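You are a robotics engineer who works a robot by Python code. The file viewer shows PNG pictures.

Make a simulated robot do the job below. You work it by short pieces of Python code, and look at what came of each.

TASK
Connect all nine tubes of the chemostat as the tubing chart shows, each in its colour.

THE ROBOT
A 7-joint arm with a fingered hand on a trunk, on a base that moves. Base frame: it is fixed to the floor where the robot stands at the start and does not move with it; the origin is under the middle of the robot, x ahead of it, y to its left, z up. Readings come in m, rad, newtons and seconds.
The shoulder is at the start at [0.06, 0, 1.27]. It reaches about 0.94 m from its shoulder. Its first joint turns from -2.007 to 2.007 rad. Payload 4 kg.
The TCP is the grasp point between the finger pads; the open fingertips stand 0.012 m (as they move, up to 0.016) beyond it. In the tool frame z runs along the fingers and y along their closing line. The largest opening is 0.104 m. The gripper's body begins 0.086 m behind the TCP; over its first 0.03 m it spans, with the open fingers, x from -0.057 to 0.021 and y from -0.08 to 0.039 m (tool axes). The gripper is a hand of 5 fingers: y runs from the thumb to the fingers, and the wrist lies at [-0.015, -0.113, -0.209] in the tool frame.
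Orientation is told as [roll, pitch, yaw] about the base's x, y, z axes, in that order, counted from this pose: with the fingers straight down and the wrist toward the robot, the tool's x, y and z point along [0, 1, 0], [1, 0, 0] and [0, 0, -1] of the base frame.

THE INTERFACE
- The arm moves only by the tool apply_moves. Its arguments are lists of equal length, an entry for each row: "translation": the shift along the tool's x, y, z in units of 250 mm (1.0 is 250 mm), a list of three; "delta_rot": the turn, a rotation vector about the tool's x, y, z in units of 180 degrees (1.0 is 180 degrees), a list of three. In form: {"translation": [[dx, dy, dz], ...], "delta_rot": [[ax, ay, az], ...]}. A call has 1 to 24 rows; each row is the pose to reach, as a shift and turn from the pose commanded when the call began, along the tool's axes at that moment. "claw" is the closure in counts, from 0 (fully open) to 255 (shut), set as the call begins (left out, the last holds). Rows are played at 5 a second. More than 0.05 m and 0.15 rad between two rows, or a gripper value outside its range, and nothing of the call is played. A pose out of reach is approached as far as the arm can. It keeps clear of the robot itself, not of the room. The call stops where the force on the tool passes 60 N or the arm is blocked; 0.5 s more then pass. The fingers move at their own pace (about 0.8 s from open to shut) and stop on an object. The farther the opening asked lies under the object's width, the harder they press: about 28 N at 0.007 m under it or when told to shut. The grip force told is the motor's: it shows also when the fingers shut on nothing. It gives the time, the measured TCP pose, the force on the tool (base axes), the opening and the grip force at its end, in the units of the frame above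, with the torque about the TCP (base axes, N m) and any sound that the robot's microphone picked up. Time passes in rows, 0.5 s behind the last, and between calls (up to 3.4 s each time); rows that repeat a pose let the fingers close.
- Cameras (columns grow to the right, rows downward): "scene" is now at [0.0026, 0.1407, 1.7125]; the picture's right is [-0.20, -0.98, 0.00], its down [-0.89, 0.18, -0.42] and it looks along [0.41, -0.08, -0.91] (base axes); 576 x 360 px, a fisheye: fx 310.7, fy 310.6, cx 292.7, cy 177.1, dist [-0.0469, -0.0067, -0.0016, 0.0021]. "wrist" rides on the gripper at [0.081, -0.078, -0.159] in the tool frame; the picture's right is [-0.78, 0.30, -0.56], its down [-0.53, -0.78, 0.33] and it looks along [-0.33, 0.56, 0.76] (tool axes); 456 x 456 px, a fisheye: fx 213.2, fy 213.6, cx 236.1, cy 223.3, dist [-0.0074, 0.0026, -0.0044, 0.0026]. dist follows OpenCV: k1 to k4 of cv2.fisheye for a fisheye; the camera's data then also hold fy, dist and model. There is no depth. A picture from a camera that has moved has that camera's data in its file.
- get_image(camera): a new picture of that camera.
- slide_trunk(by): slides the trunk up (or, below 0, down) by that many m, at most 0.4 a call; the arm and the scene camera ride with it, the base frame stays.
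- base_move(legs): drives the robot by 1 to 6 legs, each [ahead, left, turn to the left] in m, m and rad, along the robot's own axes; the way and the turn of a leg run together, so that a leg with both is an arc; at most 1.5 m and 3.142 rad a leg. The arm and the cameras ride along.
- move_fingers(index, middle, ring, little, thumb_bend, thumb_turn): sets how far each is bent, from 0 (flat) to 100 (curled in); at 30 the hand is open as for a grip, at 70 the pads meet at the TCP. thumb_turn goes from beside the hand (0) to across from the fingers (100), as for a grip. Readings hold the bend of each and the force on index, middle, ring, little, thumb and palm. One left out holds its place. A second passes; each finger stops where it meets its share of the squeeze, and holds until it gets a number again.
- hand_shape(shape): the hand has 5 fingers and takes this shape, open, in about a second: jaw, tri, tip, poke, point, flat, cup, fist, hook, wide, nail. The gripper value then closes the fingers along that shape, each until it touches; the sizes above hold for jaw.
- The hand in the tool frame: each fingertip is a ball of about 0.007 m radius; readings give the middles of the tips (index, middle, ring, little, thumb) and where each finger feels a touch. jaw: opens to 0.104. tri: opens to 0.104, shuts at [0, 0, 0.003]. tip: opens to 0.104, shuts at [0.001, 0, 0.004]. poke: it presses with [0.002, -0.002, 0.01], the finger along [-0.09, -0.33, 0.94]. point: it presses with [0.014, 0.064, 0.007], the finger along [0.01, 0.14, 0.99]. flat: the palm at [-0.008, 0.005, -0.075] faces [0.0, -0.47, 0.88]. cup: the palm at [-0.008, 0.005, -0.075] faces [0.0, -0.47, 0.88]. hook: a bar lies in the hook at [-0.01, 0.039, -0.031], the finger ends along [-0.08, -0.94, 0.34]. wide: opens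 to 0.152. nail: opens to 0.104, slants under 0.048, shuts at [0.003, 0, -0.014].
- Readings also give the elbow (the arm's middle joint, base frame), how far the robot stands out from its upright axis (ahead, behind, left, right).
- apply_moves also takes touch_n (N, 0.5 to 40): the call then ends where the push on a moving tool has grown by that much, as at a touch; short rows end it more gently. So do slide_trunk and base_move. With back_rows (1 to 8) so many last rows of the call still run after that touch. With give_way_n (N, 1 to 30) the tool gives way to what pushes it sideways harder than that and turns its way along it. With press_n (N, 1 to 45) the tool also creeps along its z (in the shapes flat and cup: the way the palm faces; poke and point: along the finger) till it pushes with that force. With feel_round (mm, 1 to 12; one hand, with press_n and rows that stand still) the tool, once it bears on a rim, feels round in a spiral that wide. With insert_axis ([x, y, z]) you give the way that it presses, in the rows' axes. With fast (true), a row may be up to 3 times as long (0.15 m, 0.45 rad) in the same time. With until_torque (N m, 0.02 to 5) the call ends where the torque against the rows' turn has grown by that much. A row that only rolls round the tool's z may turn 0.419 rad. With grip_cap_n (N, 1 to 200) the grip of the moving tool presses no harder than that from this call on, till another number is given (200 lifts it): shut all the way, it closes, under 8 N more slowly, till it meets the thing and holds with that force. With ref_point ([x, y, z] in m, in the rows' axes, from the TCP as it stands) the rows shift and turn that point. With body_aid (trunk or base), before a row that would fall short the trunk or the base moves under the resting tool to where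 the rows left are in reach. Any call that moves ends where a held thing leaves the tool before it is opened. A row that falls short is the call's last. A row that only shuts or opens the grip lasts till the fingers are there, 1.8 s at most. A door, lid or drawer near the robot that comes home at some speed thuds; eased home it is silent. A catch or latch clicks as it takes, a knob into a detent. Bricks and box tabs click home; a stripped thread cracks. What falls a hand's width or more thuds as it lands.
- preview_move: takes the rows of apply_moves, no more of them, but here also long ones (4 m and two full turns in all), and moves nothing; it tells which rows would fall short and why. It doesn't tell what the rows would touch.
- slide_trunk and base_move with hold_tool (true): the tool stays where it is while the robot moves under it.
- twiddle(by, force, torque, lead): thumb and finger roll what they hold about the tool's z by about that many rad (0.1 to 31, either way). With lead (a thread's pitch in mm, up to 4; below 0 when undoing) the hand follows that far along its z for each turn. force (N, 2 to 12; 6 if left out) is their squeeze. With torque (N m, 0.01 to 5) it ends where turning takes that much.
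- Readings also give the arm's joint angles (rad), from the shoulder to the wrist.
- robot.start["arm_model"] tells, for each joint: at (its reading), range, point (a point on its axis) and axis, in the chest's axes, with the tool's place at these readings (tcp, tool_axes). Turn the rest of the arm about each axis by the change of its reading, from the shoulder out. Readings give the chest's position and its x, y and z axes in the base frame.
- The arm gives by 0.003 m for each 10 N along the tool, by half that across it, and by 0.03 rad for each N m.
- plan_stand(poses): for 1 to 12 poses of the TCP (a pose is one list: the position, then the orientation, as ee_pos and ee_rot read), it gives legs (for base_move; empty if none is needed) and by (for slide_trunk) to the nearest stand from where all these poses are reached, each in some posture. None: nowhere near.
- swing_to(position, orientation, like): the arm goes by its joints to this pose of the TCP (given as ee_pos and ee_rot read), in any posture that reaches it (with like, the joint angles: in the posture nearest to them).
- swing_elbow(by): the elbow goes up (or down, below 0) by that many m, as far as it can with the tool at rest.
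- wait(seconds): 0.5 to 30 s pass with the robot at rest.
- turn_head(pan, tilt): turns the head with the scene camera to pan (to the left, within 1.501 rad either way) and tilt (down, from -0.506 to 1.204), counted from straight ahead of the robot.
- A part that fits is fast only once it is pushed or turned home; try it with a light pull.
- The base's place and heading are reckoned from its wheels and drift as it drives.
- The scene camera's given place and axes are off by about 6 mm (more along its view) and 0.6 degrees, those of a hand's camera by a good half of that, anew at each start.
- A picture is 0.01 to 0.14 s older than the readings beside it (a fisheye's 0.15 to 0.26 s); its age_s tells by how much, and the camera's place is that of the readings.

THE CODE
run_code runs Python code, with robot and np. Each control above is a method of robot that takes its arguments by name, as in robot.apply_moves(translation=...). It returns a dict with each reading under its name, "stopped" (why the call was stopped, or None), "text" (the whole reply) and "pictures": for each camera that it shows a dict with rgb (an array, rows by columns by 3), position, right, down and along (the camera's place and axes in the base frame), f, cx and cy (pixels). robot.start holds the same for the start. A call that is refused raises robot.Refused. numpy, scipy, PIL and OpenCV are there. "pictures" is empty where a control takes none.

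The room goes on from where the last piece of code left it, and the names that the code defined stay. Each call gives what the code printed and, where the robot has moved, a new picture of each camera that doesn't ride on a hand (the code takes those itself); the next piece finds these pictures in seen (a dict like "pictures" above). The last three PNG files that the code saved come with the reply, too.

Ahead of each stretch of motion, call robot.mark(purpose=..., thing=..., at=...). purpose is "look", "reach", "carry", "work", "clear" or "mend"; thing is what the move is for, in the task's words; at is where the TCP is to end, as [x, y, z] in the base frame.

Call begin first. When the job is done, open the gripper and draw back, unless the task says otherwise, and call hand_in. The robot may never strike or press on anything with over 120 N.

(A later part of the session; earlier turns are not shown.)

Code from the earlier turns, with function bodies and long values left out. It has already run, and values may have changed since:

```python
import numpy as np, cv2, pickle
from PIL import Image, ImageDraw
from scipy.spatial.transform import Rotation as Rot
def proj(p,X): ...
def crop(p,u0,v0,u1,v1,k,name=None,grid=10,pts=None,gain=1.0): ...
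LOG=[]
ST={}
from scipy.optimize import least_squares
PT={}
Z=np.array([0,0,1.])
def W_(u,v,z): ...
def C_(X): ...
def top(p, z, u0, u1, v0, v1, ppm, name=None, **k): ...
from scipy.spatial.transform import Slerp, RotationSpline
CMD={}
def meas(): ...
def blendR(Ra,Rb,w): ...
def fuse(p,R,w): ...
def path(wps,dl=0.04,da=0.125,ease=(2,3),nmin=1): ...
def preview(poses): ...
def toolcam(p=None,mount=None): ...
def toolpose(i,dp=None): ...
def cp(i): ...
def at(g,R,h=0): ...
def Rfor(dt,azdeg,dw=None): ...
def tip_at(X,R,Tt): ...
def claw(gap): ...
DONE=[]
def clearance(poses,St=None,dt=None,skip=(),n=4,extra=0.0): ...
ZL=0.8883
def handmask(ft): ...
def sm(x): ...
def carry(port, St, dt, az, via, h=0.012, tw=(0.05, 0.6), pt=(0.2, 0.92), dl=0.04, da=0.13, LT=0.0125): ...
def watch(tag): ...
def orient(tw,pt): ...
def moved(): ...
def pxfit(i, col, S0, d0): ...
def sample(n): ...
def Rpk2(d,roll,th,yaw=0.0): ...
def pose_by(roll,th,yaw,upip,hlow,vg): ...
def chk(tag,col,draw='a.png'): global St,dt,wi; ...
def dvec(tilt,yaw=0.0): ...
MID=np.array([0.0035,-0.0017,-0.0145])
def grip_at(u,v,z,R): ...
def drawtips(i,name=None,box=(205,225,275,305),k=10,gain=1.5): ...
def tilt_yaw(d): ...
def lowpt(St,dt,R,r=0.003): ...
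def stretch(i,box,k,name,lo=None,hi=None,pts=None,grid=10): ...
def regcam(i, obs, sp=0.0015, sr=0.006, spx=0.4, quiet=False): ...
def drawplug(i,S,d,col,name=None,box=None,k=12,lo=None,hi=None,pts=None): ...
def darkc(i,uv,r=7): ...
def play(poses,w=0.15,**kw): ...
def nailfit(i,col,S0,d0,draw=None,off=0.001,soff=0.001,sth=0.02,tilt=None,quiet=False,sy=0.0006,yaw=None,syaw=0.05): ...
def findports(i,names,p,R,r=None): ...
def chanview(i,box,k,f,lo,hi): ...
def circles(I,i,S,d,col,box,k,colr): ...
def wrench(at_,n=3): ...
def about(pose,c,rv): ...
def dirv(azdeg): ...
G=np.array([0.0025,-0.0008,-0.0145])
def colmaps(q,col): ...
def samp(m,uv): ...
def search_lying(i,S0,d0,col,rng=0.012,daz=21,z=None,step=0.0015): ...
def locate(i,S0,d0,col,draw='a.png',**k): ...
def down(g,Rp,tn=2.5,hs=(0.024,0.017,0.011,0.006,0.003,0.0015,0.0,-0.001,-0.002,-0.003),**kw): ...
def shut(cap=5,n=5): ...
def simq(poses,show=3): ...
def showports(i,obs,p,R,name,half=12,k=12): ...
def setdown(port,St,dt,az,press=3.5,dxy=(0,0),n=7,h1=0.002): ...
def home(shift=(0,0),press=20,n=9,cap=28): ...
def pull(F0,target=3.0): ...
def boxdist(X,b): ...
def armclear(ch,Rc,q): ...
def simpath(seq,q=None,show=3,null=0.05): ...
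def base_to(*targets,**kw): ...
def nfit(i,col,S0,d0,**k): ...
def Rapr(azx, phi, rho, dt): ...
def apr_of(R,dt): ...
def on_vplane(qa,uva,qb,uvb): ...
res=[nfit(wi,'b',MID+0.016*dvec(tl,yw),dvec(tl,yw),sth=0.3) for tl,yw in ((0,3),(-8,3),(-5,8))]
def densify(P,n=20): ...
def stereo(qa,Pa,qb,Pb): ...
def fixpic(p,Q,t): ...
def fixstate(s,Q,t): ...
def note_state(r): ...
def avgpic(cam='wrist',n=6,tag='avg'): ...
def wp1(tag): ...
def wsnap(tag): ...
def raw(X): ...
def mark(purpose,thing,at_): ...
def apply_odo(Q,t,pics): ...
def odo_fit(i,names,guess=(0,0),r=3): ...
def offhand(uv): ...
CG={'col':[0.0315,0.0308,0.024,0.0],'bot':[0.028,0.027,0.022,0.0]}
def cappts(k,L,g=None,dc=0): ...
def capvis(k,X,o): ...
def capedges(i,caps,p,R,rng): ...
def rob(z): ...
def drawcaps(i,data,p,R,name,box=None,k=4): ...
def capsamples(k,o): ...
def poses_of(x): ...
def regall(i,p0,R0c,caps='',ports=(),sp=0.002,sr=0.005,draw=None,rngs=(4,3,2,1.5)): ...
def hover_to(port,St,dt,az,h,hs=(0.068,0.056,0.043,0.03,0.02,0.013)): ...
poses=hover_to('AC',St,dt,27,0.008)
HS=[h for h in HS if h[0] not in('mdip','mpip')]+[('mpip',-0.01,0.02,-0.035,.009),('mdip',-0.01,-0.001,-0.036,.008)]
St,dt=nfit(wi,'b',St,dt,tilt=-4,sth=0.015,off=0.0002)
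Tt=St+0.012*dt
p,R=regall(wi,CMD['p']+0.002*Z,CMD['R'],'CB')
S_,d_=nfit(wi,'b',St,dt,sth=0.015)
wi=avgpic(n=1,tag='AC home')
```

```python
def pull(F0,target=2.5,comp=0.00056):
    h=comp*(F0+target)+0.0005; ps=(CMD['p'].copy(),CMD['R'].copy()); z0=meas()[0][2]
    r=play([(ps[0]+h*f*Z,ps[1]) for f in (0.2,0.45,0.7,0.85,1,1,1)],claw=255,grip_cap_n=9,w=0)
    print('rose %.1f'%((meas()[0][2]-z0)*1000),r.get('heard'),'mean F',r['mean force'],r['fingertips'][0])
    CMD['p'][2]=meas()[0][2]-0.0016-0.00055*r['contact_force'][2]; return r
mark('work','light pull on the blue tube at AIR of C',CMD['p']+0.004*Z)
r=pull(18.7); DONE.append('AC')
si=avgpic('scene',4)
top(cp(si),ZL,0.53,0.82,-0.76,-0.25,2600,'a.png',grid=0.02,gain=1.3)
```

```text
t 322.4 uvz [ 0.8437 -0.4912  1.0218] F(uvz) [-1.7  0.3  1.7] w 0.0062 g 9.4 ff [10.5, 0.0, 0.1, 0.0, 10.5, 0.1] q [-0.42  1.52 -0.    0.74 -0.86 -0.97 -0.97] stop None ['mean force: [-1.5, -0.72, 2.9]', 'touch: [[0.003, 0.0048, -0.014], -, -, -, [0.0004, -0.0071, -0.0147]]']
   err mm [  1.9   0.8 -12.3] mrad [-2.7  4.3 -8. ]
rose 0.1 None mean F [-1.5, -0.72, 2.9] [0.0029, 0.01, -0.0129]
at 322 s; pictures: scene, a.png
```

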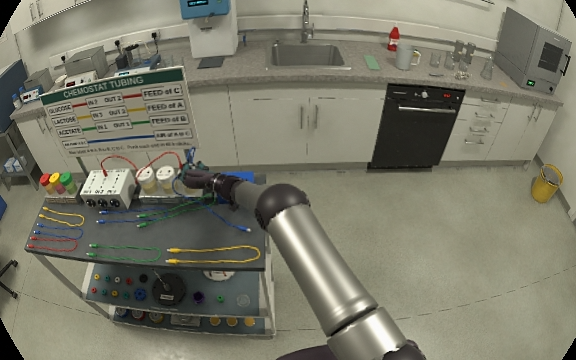

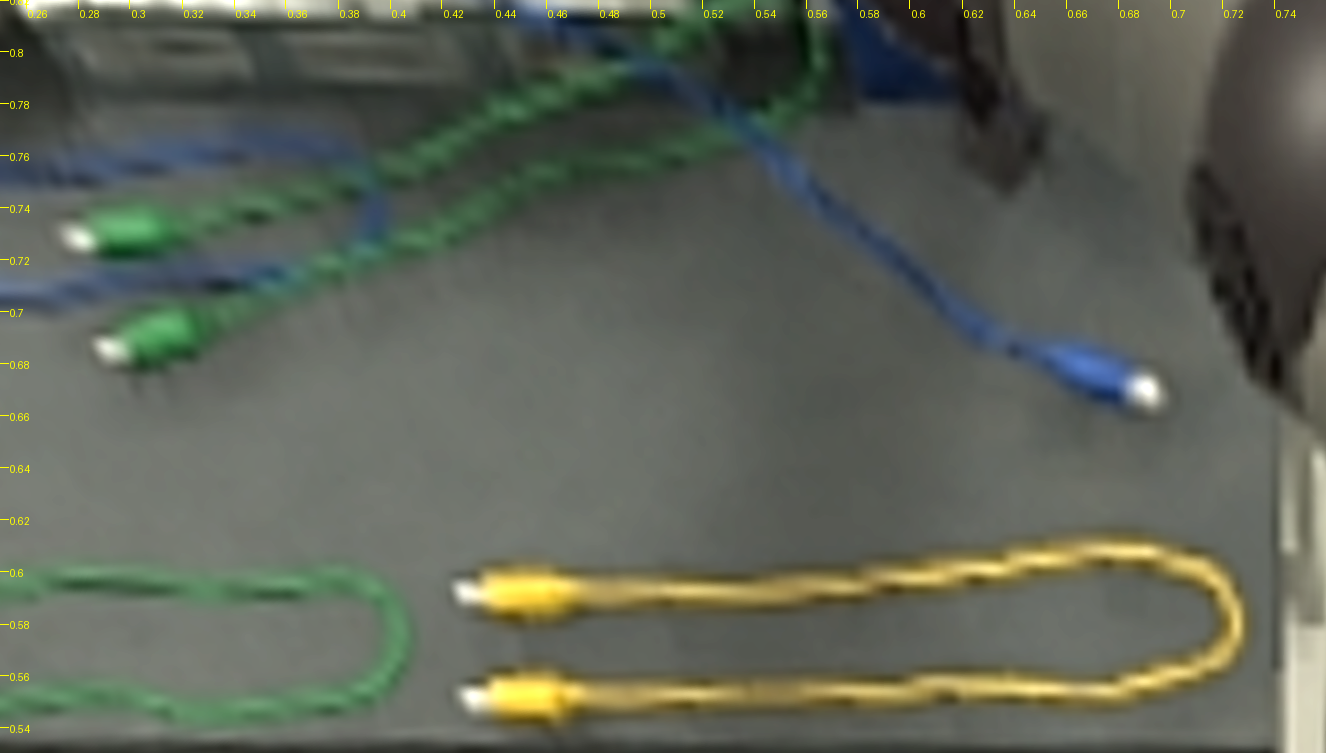

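```python
ps=(CMD['p'].copy(),CMD['R'].copy())
r=play([(ps[0]+h*Z,ps[1]) for h in (0.0018,0.0036,0.0036,0.0036)],w=0); print(r['mean force'],r['fingertips'][0])
S=W_(0.672,-0.683,ZL); d=dirv(250); Rp=Rpk2(d,-2,14); g=S-0.015*d; hov=at(g,Rp,0.028)
Rc=np.array(ST['chest axes']).T; ch=np.array(ST['chest position']); print(C_(ch))
p0,R0c=CMD['p'].copy(),CMD['R'].copy(); back=-R0c[:,2]
mid=grip_at(0.69,-0.60,1.06,blendR(R0c,Rp,0.3))
for bv in (-0.357,-0.5):
    print('stand',bv)
    seq=[(ch,p,R) for p,R in path([(p0+0.035*back+0.004*Z,R0c),mid])]
    seq+=[(ch+(W_(0.2,bv,C_(ch)[2])-ch)*t,mid[0],mid[1]) for t in np.linspace(0,1,8)[1:]]
    ch1=seq[-1][0]; sl=Slerp([0,1],Rot.from_matrix([mid[1],Rp]))
    seq+=[(ch1,mid[0]+(hov[0]-mid[0])*t,sl(t).as_matrix()) for t in np.linspace(0,1,10)[1:]]
    ins=tip_at(PT['PC']+0.04*Z,Rfor(dvec(14),10),MID+0.027*dvec(14)); sl=Slerp([0,1],Rot.from_matrix([Rp,ins[1]]))
    seq+=[(ch1,hov[0]+(ins[0]-hov[0])*t,sl(t).as_matrix()) for t in np.linspace(0,1,10)[1:]]
    simpath(seq,show=3)
```

```text
t 323.3 uvz [ 0.8427 -0.4928  1.0234] F(uvz) [-1.  -0.  -4.7] w 0.0062 g 8.8 ff [10.1, 0.0, 0.1, 0.0, 10.1, 0.1] q [-0.41  1.51 -0.    0.76 -0.86 -0.97 -0.97] stop None ['mean force: [-0.39, 0.24, -2.88]', 'touch: [[0.0025, 0.0058, -0.014], -, -, -, [0.0015, -0.0079, -0.0151]]']
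   err mm [-0.9 -1.6  0.5] mrad [-1.3 -1.5  0. ]
[-0.39, 0.24, -2.88] [0.0029, 0.01, -0.0129]
[ 0.0851 -0.9448  1.2329]
stand -0.357
0 [-0.41  1.48  0.01  0.83 -0.85 -1.   -1.02] e 0.0000 elbow [ 0.46 -0.8   1.26] cart 0.089
3 [-0.38  1.17 -0.01  1.39 -0.9  -1.08 -1.09] e 0.0000 elbow [ 0.44 -0.82  1.37] cart 0.140
6 [-0.4   0.95 -0.1   1.52 -1.28 -0.93 -0.68] e 0.0000 elbow [ 0.4  -0.83  1.44] cart 0.228
9 [-0.3   0.85 -0.18  1.66 -1.46 -1.04 -0.63] e 0.0000 elbow [ 0.41 -0.78  1.46] cart 0.250
12 [ 0.12  0.84 -0.36  1.75 -1.78 -1.45 -0.82] e 0.0000 elbow [ 0.47 -0.64  1.47] cart 0.250
15 [ 0.63  1.05 -0.41  1.3  -2.07 -1.81 -0.85] e 0.0000 elbow [ 0.51 -0.53  1.41] cart 0.250
18 [ 0.49  1.11 -0.52  1.17 -2.31 -1.69 -0.68] e 0.0000 elbow [ 0.54 -0.5   1.39] cart 0.263
21 [ 0.3   1.27 -0.72  1.03 -2.46 -1.64 -0.53] e 0.0000 elbow [ 0.58 -0.45  1.34] cart 0.235
24 [ 0.15  1.55 -0.98  0.84 -2.51 -1.67 -0.36] e 0.0000 elbow [ 0.61 -0.4   1.24] cart 0.160
27 [ 0.39  1.41 -0.83  0.79 -2.18 -1.73 -0.41] e 0.0000 elbow [ 0.58 -0.48  1.29] cart 0.227
30 [ 0.61  1.35 -0.56  0.8  -1.88 -1.71 -0.43] e 0.0000 elbow [ 0.54 -0.55  1.31] cart 0.229
33 [ 0.78  1.39 -0.23  0.85 -1.59 -1.64 -0.53] e 0.0000 elbow [ 0.51 -0.59  1.3 ] cart 0.168
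stand -0.5
0 [-0.41  1.48  0.01  0.83 -0.85 -1.   -1.02] e 0.0000 elbow [ 0.46 -0.8   1.26] cart 0.089
3 [-0.38  1.17 -0.01  1.39 -0.9  -1.08 -1.09] e 0.0000 elbow [ 0.44 -0.82  1.37] cart 0.140
6 [-0.4   0.95 -0.1   1.52 -1.28 -0.93 -0.68] e 0.0000 elbow [ 0.4  -0.83  1.44] cart 0.228
9 [-0.33  0.86 -0.17  1.64 -1.44 -1.01 -0.62] e 0.0000 elbow [ 0.41 -0.79  1.46] cart 0.250
12 [-0.02  0.79 -0.31  1.84 -1.66 -1.32 -0.81] e 0.0000 elbow [ 0.46 -0.68  1.48] cart 0.250
15 [ 0.36  0.87 -0.41  1.71 -1.95 -1.6  -0.93] e 0.0000 elbow [ 0.51 -0.59  1.46] cart 0.250
18 [ 0.19  0.93 -0.52  1.56 -2.21 -1.48 -0.66] e 0.0000 elbow [ 0.54 -0.55  1.44] cart 0.263
21 [-0.01  1.12 -0.69  1.38 -2.4  -1.48 -0.42] e 0.0000 elbow [ 0.57 -0.49  1.38] cart 0.235
24 [-0.16  1.43 -0.87  1.15 -2.5  -1.59 -0.23] e 0.0000 elbow [ 0.6  -0.44  1.28] cart 0.160
27 [ 0.05  1.24 -0.78  1.24 -2.16 -1.54 -0.39] e 0.0000 elbow [ 0.59 -0.51  1.35] cart 0.227
30 [ 0.3   1.14 -0.56  1.32 -1.82 -1.51 -0.57] e 0.0000 elbow [ 0.56 -0.59  1.38] cart 0.229
33 [ 0.54  1.17 -0.24  1.38 -1.46 -1.52 -0.8 ] e 0.0000 elbow [ 0.54 -0.66  1.37] cart 0.168
at 323 s; pictures: scene
```

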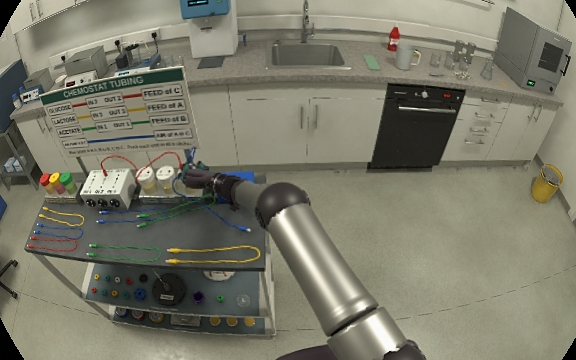

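```python
def release(dist=0.035,rise=0.004):
    p0,R0c=CMD['p'].copy(),CMD['R'].copy(); back=-R0c[:,2]
    r=play([(p0-0.0015*Z,R0c)]*2,claw=claw(0.021),w=0)
    return [(p0+dist*back+rise*Z,R0c)]
mark('clear','blue tube at AIR of C',mid[0])
wps=release()+[mid]
poses=path(wps,dl=0.033); clearance(poses[2:],n=3)
r=play(poses,w=0.7)
wi=wp1('after AC'); crop(cp(wi),0,0,456,456,2.2,'w.png',grid=50,gain=1.1)
mark('reach','other end of the blue tube',hov[0])
keep=(CMD['p'].copy(),CMD['R'].copy())
r=base_to((0.2,-0.357),hold_tool=True); print(C_(CMD['p']-keep[0]))
r=note_state(robot.turn_head(pan=-0.2,tilt=0.8))
si=avgpic('scene',4); crop(cp(si),0,0,576,360,2.2,'s.png',grid=50)
```

```text
t 324.3 uvz [ 0.8435 -0.4923  1.0244] F(uvz) [ 0.6 -0.8 -0.1] w 0.0243 g 0.0 ff [0.0, 0.0, 0.1, 0.0, 0.0, 0.1] q [-0.41  1.51 -0.    0.75 -0.86 -0.97 -0.97] stop None []
   err mm [-0.1 -1.1  3. ] mrad [1.4 0.1 2. ]
clearance: ['table/cam row0 31mm', 'vC/itip row0 32mm', 'plug AC/itip row0 44mm']
t 326.7 uvz [ 0.7001 -0.5909  1.0591] F(uvz) [-0.3 -0.7 -0.3] w 0.022 g 0.1 ff [0.1, 0.0, 0.0, 0.0, 0.1, 0.0] q [-0.44  0.91 -0.18  1.51 -1.4  -0.94 -0.53] stop None []
   err mm [-0.5 -0.8  3.2] mrad [ 4.9 -3.7  1.9]
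t 339.1 uvz [ 0.6985 -0.5957  1.0597] F(uvz) [-0.6 -0.1 -1.1] w 0.022 g 0.1 ff [0.1, 0.0, 0.0, 0.0, 0.1, 0.0] q [ 0.57  1.08 -0.53  1.29 -1.99 -1.88 -0.89] stop None []
base uv [ 0.1965 -0.3573  0.    ] 0.39452752430375587
[-0.0017 -0.0051  0.0016]
at 340 s; pictures: scene, w.png, s.png
```

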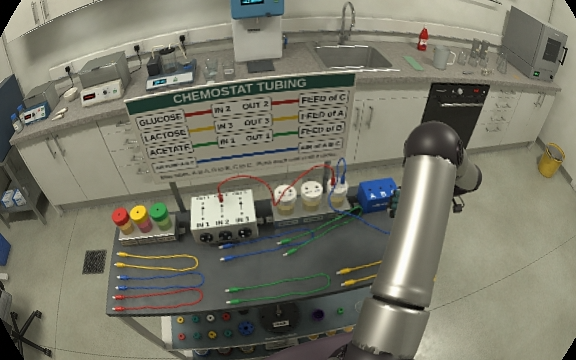

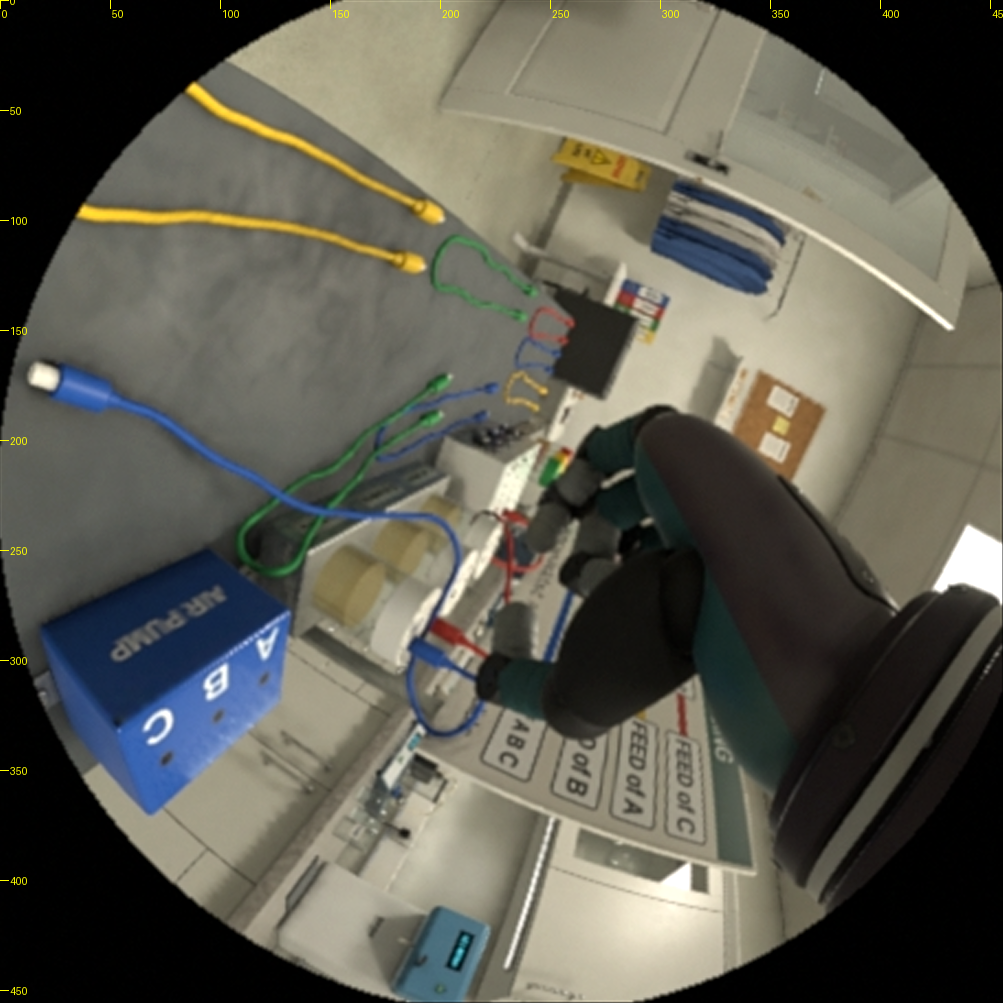

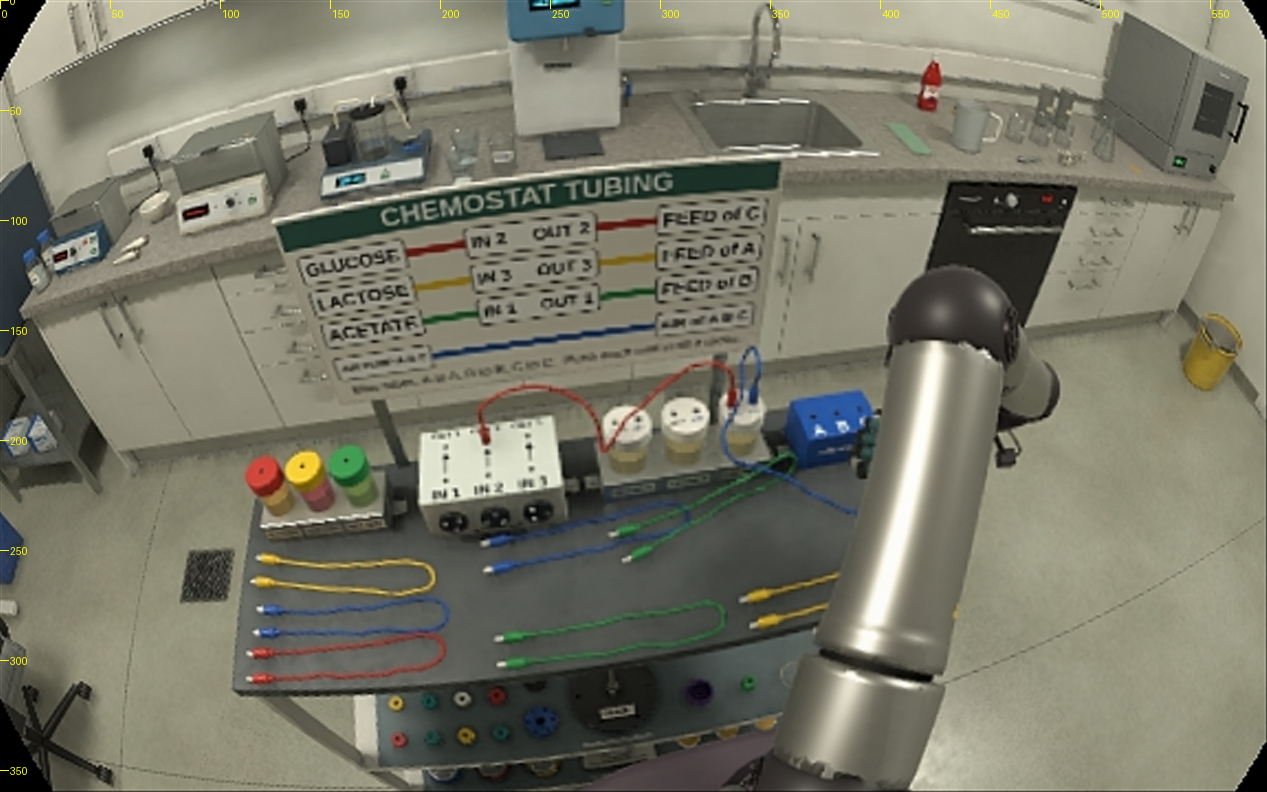

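```python
names=['OUT1','OUT3','IN1','IN2','IN3','AA','FB','AB','GLU','LAC','ACE','PA','PB']
stretch(si,(100,150,400,240),4.5,'s.png',lo=10,hi=255,pts=proj(cp(si),[PT[k] for k in names]))
Q,t=odo_fit(si,names,guess=(0,0.004),r=3); apply_odo(Q,t,[si])
iw=[i for i,l in enumerate(LOG) if l['tag']=='after AC'][0]
S,d=locate(iw,S,d,'b',draw=None,sz=0.001,sd_=0.05)
Rp=Rpk2(d,-2,16); g=S-0.015*d; hov=at(g,Rp,0.028)
poses=path([grip_at(0.685,-0.64,1.01,blendR(CMD['R'],Rp,0.6)),hov],dl=0.03); clearance(poses); preview(poses)
r=play(poses,w=0.5)
wi=wp1('hover b3b'); S,d=locate(wi,S,d,'b',rng=0.009,daz=12,sz=0.001,sd_=0.05)
crop(cp(wi),0,0,456,456,2.2,'w.png',grid=50,gain=1.1)
```

```text
odo [0.3 5.  2.1] {'OUT1': [-0.2, 0.2], 'OUT3': [0.2, 0.5], 'IN1': [0.1, -0.1], 'IN2': [0.2, -0.1], 'IN3': [-0.0, 0.3], 'AA': [-0.1, -0.2], 'FB': [-0.1, 0.0], 'AB': [-0.0, -0.0], 'GLU': [-0.0, -0.0], 'LAC': [0.1, -0.3], 'ACE': [0.1, 0.1], 'PA': [-0.1, 0.2], 'PB': [-0.0, -0.1]}
shift at the hand [1. 6. 0.]
search score 1.48
lying S [ 0.671  -0.6873  0.8866] az -109.8 el -5.5 cost 0.34
clearance: ['table/itip row13 27mm', 'air/fl1 row13 45mm', 'chart/wrist row13 88mm', 'plug AC/wrist row13 97mm']
14 rows; every row is in reach
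fingertips at the last pose, as now bent (base frame): [[0.857, -0.373, 0.916], [0.88, -0.352, 0.944], [0.882, -0.334, 0.948], [0.883, -0.321, 0.95], [0.894, -0.371, 0.915]]
t 343.9 uvz [ 0.6745 -0.6752  0.9015] F(uvz) [ 0.2 -0.4 -0.2] w 0.022 g 0.1 ff [0.0, 0.1, 0.0, 0.1, 0.0, 0.1] q [ 0.15  1.57 -1.    0.83 -2.52 -1.66 -0.35] stop None []
   err mm [ 0.3 -0.9  0.1] mrad [-2.6 -5.   1.7]
search score 1.17
lying S [ 0.6733 -0.6851  0.8875] az -111.1 el -1.6 cost 0.33
at 344 s; pictures: scene, s.png, a.png, w.png
```

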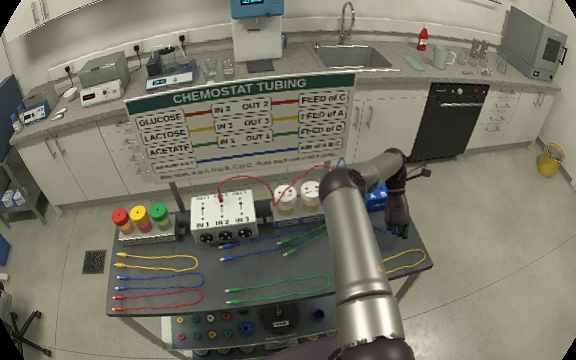

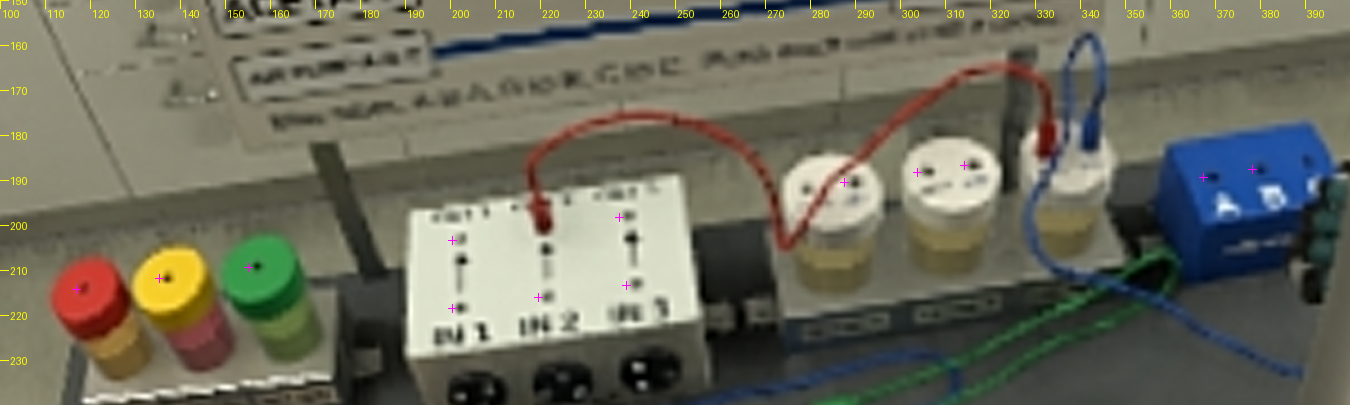

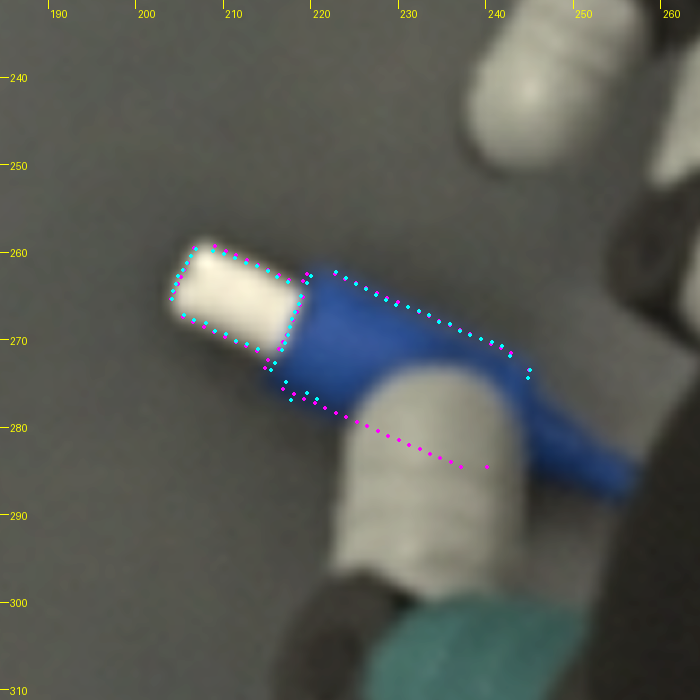

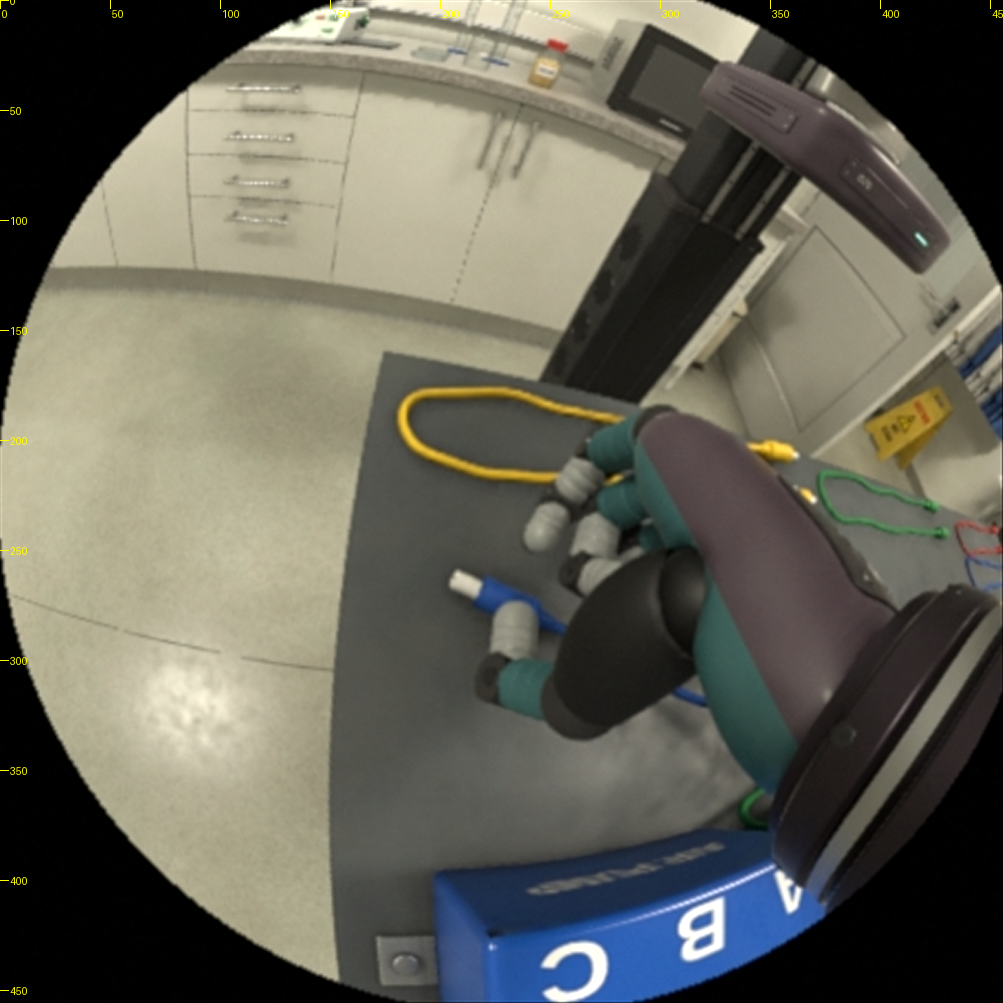

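```python
import time
names=[k for k,v in globals().items() if callable(v) and hasattr(v,'__code__')]
import inspect
print(CG); print({k:C_(v).round(4) for k,v in PT.items()}); print(MID,G)
```

```text
{'col': [np.float64(0.033017552652765736), np.float64(0.0313523463072416), np.float64(0.023690429858272435), np.float64(0.0001906699442100379)], 'bot': [0.028, 0.027, 0.022, 0.0]}
{'OUT3': array([ 0.8589, -0.1824,  0.969 ]), 'IN1': array([ 0.7995, -0.0622,  0.969 ]), 'r1a': array([0.5949, 0.2645, 0.8888]), 'PC': array([ 0.8269, -0.6834,  0.9546]), 'g1b': array([ 0.5544, -0.1064,  0.8887]), 'y2b': array([ 0.5497, -0.4339,  0.8886]), 'OUT1': array([ 0.8596, -0.0625,  0.9688]), 'FC': array([ 0.8313, -0.4688,  1.0029]), 'AC': array([ 0.8312, -0.5009,  1.003 ]), 'LAC': array([0.83  , 0.1469, 1.0038]), 'PA': array([ 0.8268, -0.6029,  0.9546]), 'OUT2': array([ 0.8593, -0.1224,  0.9689]), 'g2a': array([ 0.7419, -0.2953,  0.8886]), 'g2b': array([ 0.6957, -0.2955,  0.8888]), 'PB': array([ 0.8266, -0.643 ,  0.9547]), 'IN2': array([ 0.7993, -0.1222,  0.969 ]), 'AA': array([ 0.8313, -0.3364,  1.0031]), 'y1a': array([0.7575, 0.2639, 0.8887]), 'y2a': array([ 0.5898, -0.432 ,  0.8888]), 'b2a': array([ 0.7426, -0.1005,  0.8886]), 'r1b': array([0.5547, 0.2632, 0.8887]), 'b3a': array([ 0.6652, -0.4161,  0.8889]), 'b1b': array([0.6284, 0.2553, 0.8888]), 'ACE': array([0.8291, 0.0771, 1.0038]), 'r2b': array([ 0.6269, -0.08  ,  0.8888]), 'r2a': array([ 0.6666, -0.08  ,  0.8888]), 'IN3': array([ 0.7989, -0.1822,  0.9691]), 'AB': array([ 0.8312, -0.4185,  1.0029]), 'b1a': array([0.6674, 0.2522, 0.8888]), 'g1a': array([ 0.5945, -0.1066,  0.8886]), 'FB': array([ 0.8317, -0.3864,  1.0027]), 'GLU': array([0.8295, 0.2168, 1.0037]), 'b3b': array([ 0.6251, -0.4155,  0.8888]), 'b2b': array([ 0.7028, -0.1022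,  0.889 ]), 'y1b': array([0.7167, 0.2698, 0.8887]), 'FA': array([ 0.8314, -0.3043,  1.0029])}
[ 0.0035 -0.0017 -0.0145] [ 0.0025 -0.0008 -0.0145]
at 344 s; pictures: none, as the robot has not moved
```

```python
import linecache
ks=sorted([k for k in linecache.cache if k.startswith('code')],key=lambda s:int(s[4:]))
print(ks[-20:])
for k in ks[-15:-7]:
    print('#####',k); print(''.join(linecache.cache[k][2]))
si,wi2=wsnap('resume')
Image.fromarray(LOG[si]['rgb']).resize((1440,900),Image.BICUBIC).save('a.png')
Image.fromarray(LOG[wi2]['rgb']).resize((1140,1140),Image.BICUBIC).save('b.png')
```

```text
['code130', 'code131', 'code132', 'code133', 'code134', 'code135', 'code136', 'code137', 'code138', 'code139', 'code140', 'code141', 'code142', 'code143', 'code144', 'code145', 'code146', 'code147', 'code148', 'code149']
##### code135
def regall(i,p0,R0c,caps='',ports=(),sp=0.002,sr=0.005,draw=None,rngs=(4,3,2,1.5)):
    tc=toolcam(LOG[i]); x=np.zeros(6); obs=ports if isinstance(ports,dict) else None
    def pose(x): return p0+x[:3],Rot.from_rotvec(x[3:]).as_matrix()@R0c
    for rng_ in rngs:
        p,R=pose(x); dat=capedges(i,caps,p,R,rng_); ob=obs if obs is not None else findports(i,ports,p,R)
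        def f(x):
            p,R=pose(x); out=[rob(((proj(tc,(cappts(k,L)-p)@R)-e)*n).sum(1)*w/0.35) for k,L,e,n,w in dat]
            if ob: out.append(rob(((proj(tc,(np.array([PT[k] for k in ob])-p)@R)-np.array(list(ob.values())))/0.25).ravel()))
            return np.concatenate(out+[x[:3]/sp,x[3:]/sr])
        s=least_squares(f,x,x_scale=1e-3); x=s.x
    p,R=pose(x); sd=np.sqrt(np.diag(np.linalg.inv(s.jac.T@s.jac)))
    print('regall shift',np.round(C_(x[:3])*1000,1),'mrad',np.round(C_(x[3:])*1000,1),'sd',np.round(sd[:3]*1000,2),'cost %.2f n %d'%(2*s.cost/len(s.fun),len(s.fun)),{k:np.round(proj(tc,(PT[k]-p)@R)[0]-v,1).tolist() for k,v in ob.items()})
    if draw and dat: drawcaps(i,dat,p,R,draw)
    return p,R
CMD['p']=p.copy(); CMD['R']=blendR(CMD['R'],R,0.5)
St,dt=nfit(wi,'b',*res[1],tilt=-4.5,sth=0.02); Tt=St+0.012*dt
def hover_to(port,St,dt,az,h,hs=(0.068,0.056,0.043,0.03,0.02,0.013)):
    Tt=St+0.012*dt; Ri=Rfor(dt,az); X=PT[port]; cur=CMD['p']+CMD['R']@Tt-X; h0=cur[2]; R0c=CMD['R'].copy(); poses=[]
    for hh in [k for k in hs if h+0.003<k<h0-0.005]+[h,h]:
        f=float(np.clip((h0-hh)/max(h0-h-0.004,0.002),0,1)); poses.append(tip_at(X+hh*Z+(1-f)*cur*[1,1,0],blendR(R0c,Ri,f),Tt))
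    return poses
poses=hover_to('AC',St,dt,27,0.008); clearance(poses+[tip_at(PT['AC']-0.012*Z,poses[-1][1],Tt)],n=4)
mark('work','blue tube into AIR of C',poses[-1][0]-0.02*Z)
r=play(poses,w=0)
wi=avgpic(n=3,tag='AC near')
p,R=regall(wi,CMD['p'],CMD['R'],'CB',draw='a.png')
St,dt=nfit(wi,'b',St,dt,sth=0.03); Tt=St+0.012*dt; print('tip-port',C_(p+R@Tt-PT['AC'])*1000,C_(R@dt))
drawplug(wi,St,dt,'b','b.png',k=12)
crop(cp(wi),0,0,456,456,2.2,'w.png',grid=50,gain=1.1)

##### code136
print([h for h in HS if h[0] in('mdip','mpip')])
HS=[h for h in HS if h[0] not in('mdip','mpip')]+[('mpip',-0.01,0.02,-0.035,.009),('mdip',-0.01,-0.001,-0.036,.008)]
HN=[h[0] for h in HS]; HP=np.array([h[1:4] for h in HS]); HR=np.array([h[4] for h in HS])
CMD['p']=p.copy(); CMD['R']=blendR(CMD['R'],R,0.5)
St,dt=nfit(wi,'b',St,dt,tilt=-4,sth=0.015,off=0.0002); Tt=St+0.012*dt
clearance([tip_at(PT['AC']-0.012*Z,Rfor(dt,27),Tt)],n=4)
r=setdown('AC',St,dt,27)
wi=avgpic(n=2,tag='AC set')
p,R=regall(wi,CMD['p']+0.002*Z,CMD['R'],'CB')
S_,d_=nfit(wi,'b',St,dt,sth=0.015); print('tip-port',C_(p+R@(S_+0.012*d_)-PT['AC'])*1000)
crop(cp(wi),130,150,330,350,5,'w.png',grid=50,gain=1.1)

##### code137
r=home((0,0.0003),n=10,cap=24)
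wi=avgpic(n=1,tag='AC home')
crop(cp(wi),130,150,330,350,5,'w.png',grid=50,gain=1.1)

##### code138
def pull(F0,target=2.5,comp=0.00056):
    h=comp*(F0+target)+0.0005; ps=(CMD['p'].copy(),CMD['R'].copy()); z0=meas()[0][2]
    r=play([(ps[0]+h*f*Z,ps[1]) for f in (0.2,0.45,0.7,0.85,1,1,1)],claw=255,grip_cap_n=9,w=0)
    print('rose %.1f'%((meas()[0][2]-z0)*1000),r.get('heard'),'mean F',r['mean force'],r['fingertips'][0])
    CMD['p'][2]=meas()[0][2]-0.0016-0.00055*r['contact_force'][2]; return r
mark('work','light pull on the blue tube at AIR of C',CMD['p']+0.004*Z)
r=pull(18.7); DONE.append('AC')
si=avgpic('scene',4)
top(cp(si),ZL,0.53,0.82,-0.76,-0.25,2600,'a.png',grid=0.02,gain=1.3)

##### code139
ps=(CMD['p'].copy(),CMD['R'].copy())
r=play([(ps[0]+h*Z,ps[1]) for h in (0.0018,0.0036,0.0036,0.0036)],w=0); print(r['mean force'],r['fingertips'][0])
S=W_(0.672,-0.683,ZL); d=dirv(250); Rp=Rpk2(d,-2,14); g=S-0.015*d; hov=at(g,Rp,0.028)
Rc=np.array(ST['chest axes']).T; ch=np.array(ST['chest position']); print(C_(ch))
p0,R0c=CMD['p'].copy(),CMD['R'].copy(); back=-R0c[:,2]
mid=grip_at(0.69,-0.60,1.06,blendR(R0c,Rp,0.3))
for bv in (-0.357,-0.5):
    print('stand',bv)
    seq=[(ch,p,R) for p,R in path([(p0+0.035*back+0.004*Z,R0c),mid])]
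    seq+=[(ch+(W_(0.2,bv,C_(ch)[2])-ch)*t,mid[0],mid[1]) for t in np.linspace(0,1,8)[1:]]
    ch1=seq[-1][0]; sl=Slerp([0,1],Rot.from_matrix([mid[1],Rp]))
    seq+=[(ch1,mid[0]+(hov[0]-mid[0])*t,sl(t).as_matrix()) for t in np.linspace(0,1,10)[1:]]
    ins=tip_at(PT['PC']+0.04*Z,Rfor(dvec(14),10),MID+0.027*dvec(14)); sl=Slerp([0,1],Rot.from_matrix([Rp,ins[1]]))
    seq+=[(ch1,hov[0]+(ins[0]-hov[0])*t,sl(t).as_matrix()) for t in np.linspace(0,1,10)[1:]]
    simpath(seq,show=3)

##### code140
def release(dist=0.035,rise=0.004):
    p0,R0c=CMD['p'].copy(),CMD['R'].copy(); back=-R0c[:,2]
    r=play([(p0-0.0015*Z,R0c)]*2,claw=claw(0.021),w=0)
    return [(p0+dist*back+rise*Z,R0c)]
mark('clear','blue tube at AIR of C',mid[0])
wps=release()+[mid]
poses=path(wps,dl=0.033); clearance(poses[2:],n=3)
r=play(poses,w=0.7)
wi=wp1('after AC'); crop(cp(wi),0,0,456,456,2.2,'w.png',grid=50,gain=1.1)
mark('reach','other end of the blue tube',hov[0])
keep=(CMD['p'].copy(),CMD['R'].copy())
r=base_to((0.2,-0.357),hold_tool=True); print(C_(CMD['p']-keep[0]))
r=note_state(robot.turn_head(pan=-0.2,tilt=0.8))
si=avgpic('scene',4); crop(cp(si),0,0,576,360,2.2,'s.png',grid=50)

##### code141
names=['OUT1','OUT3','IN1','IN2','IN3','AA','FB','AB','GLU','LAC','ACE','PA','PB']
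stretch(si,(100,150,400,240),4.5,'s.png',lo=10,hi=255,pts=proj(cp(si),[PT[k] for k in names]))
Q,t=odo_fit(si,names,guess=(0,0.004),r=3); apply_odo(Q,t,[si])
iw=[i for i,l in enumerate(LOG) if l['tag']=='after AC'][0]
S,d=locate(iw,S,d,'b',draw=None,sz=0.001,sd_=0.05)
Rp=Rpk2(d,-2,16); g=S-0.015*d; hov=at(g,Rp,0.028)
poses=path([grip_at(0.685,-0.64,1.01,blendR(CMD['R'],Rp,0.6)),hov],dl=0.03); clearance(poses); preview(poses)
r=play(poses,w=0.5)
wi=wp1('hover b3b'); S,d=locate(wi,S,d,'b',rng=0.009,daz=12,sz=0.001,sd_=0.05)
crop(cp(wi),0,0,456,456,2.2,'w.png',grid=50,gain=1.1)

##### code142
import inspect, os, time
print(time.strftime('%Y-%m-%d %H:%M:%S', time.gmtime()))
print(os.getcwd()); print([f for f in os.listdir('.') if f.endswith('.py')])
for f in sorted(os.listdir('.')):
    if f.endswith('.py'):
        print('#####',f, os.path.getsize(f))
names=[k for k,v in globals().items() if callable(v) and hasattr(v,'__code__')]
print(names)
at 344 s; pictures: a.png, b.png
```

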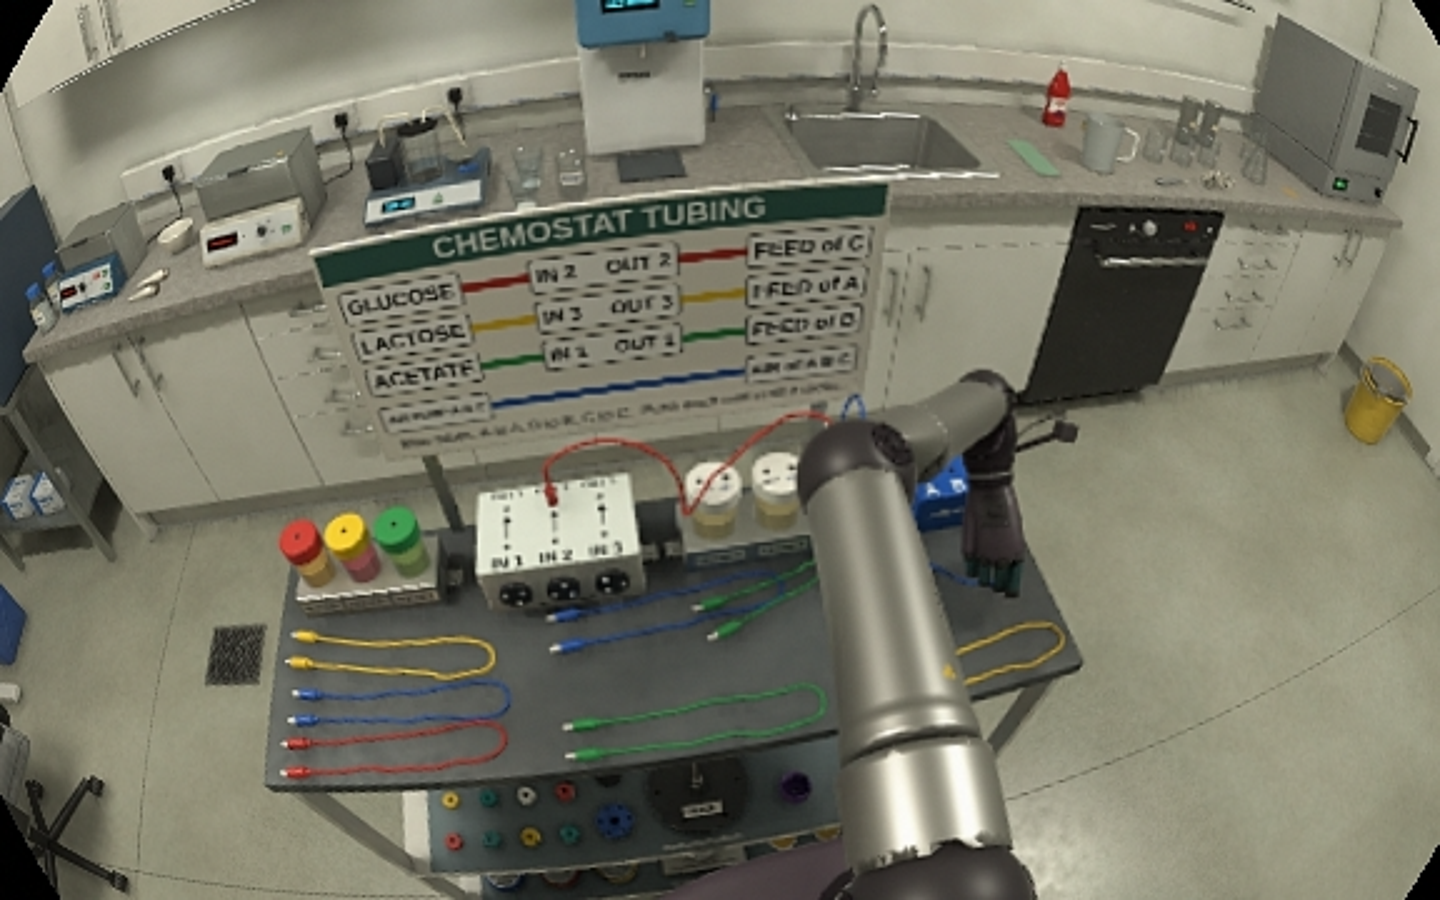

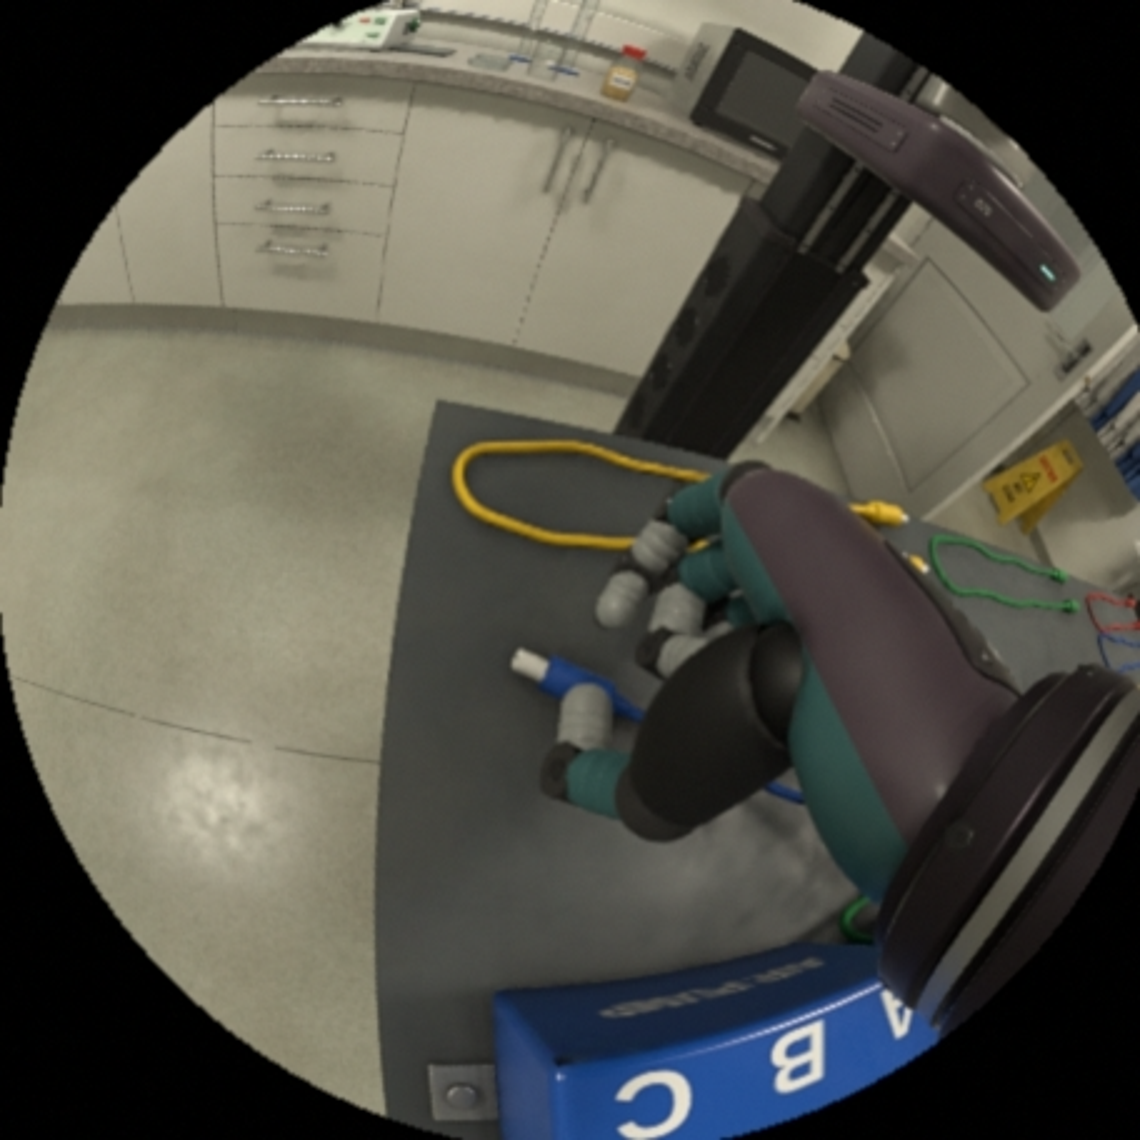

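```python
p,R=toolpose(wi)[:2]; print(C_(p-CMD['p'])*1000); fuse(p,R,0.5)
Rp=Rpk2(d,-2,16); g=S-0.015*d; g[2]=0.8888
mark('reach','other end of the blue tube',at(g,Rp)[0])
r=down(g,Rp)
r=shut(5)
wi=avgpic(n=2,tag='b3b shut')
St0=(S-CMD['p'])@CMD['R']; dt0=d@CMD['R']; print(St0,dt0)
St,dt=nfit(wi,'b',St0,dt0,sth=0.03)
drawplug(wi,St,dt,'b','b.png',k=12)
```

```text
[-0.0007 -0.5698 -0.0846]
t 346.6 uvz [ 0.677  -0.6696  0.8733] F(uvz) [-0.3  0.   0.8] w 0.0209 g 0.0 ff [0.0, 0.1, 0.0, 0.0, 0.8, 0.0] q [ 0.18  1.62 -0.98  0.76 -2.49 -1.67 -0.29] stop stopped in row 10: the force on the tool changed by as much as was asked; the commanded pose now lies on the row's line, as far along as the tool got ['touch: [-, -, -, -, [-0.0018, -0.0208, -0.0068]]', "stopped in row 10: the force on the tool changed by as much as was asked; the commanded pose now lies on the row's line, as far along as the tool got"]
pinch centre off goal mm [ 0.1  2.5 -0.9] [None, None, None, None, [-0.0018, -0.0208, -0.0068]]
t 349.0 uvz [ 0.677  -0.6697  0.8732] F(uvz) [-0.9  1.   2.3] w 0.0093 g 5.1 ff [4.2, 0.0, 0.0, 0.0, 6.2, 0.0] q [ 0.18  1.62 -0.98  0.76 -2.49 -1.67 -0.29] stop None ['mean force: [-0.4, -0.26, 3.91]', 'touch: [[0.0028, 0.0057, -0.0147], -, -, -, [0.002, -0.0102, -0.0133]]']
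[0.0039, 0.0114, -0.0132] [0.003, -0.0127, -0.0164] [[0.0028, 0.0057, -0.0147], None, None, None, [0.002, -0.0102, -0.0133]]
[ 0.0172 -0.0008 -0.0113] [ 0.9531 -0.001   0.3027]
S [ 0.0188 -0.0026 -0.0089] d [ 0.9408 -0.048   0.3354] tilt 19.6 yaw -2.8 out 16.6 mm off 0.5 y -1.1 gap 24.3 line 7.6 shear 2.1 cost 0.42
at 349 s; pictures: scene, b.png
```

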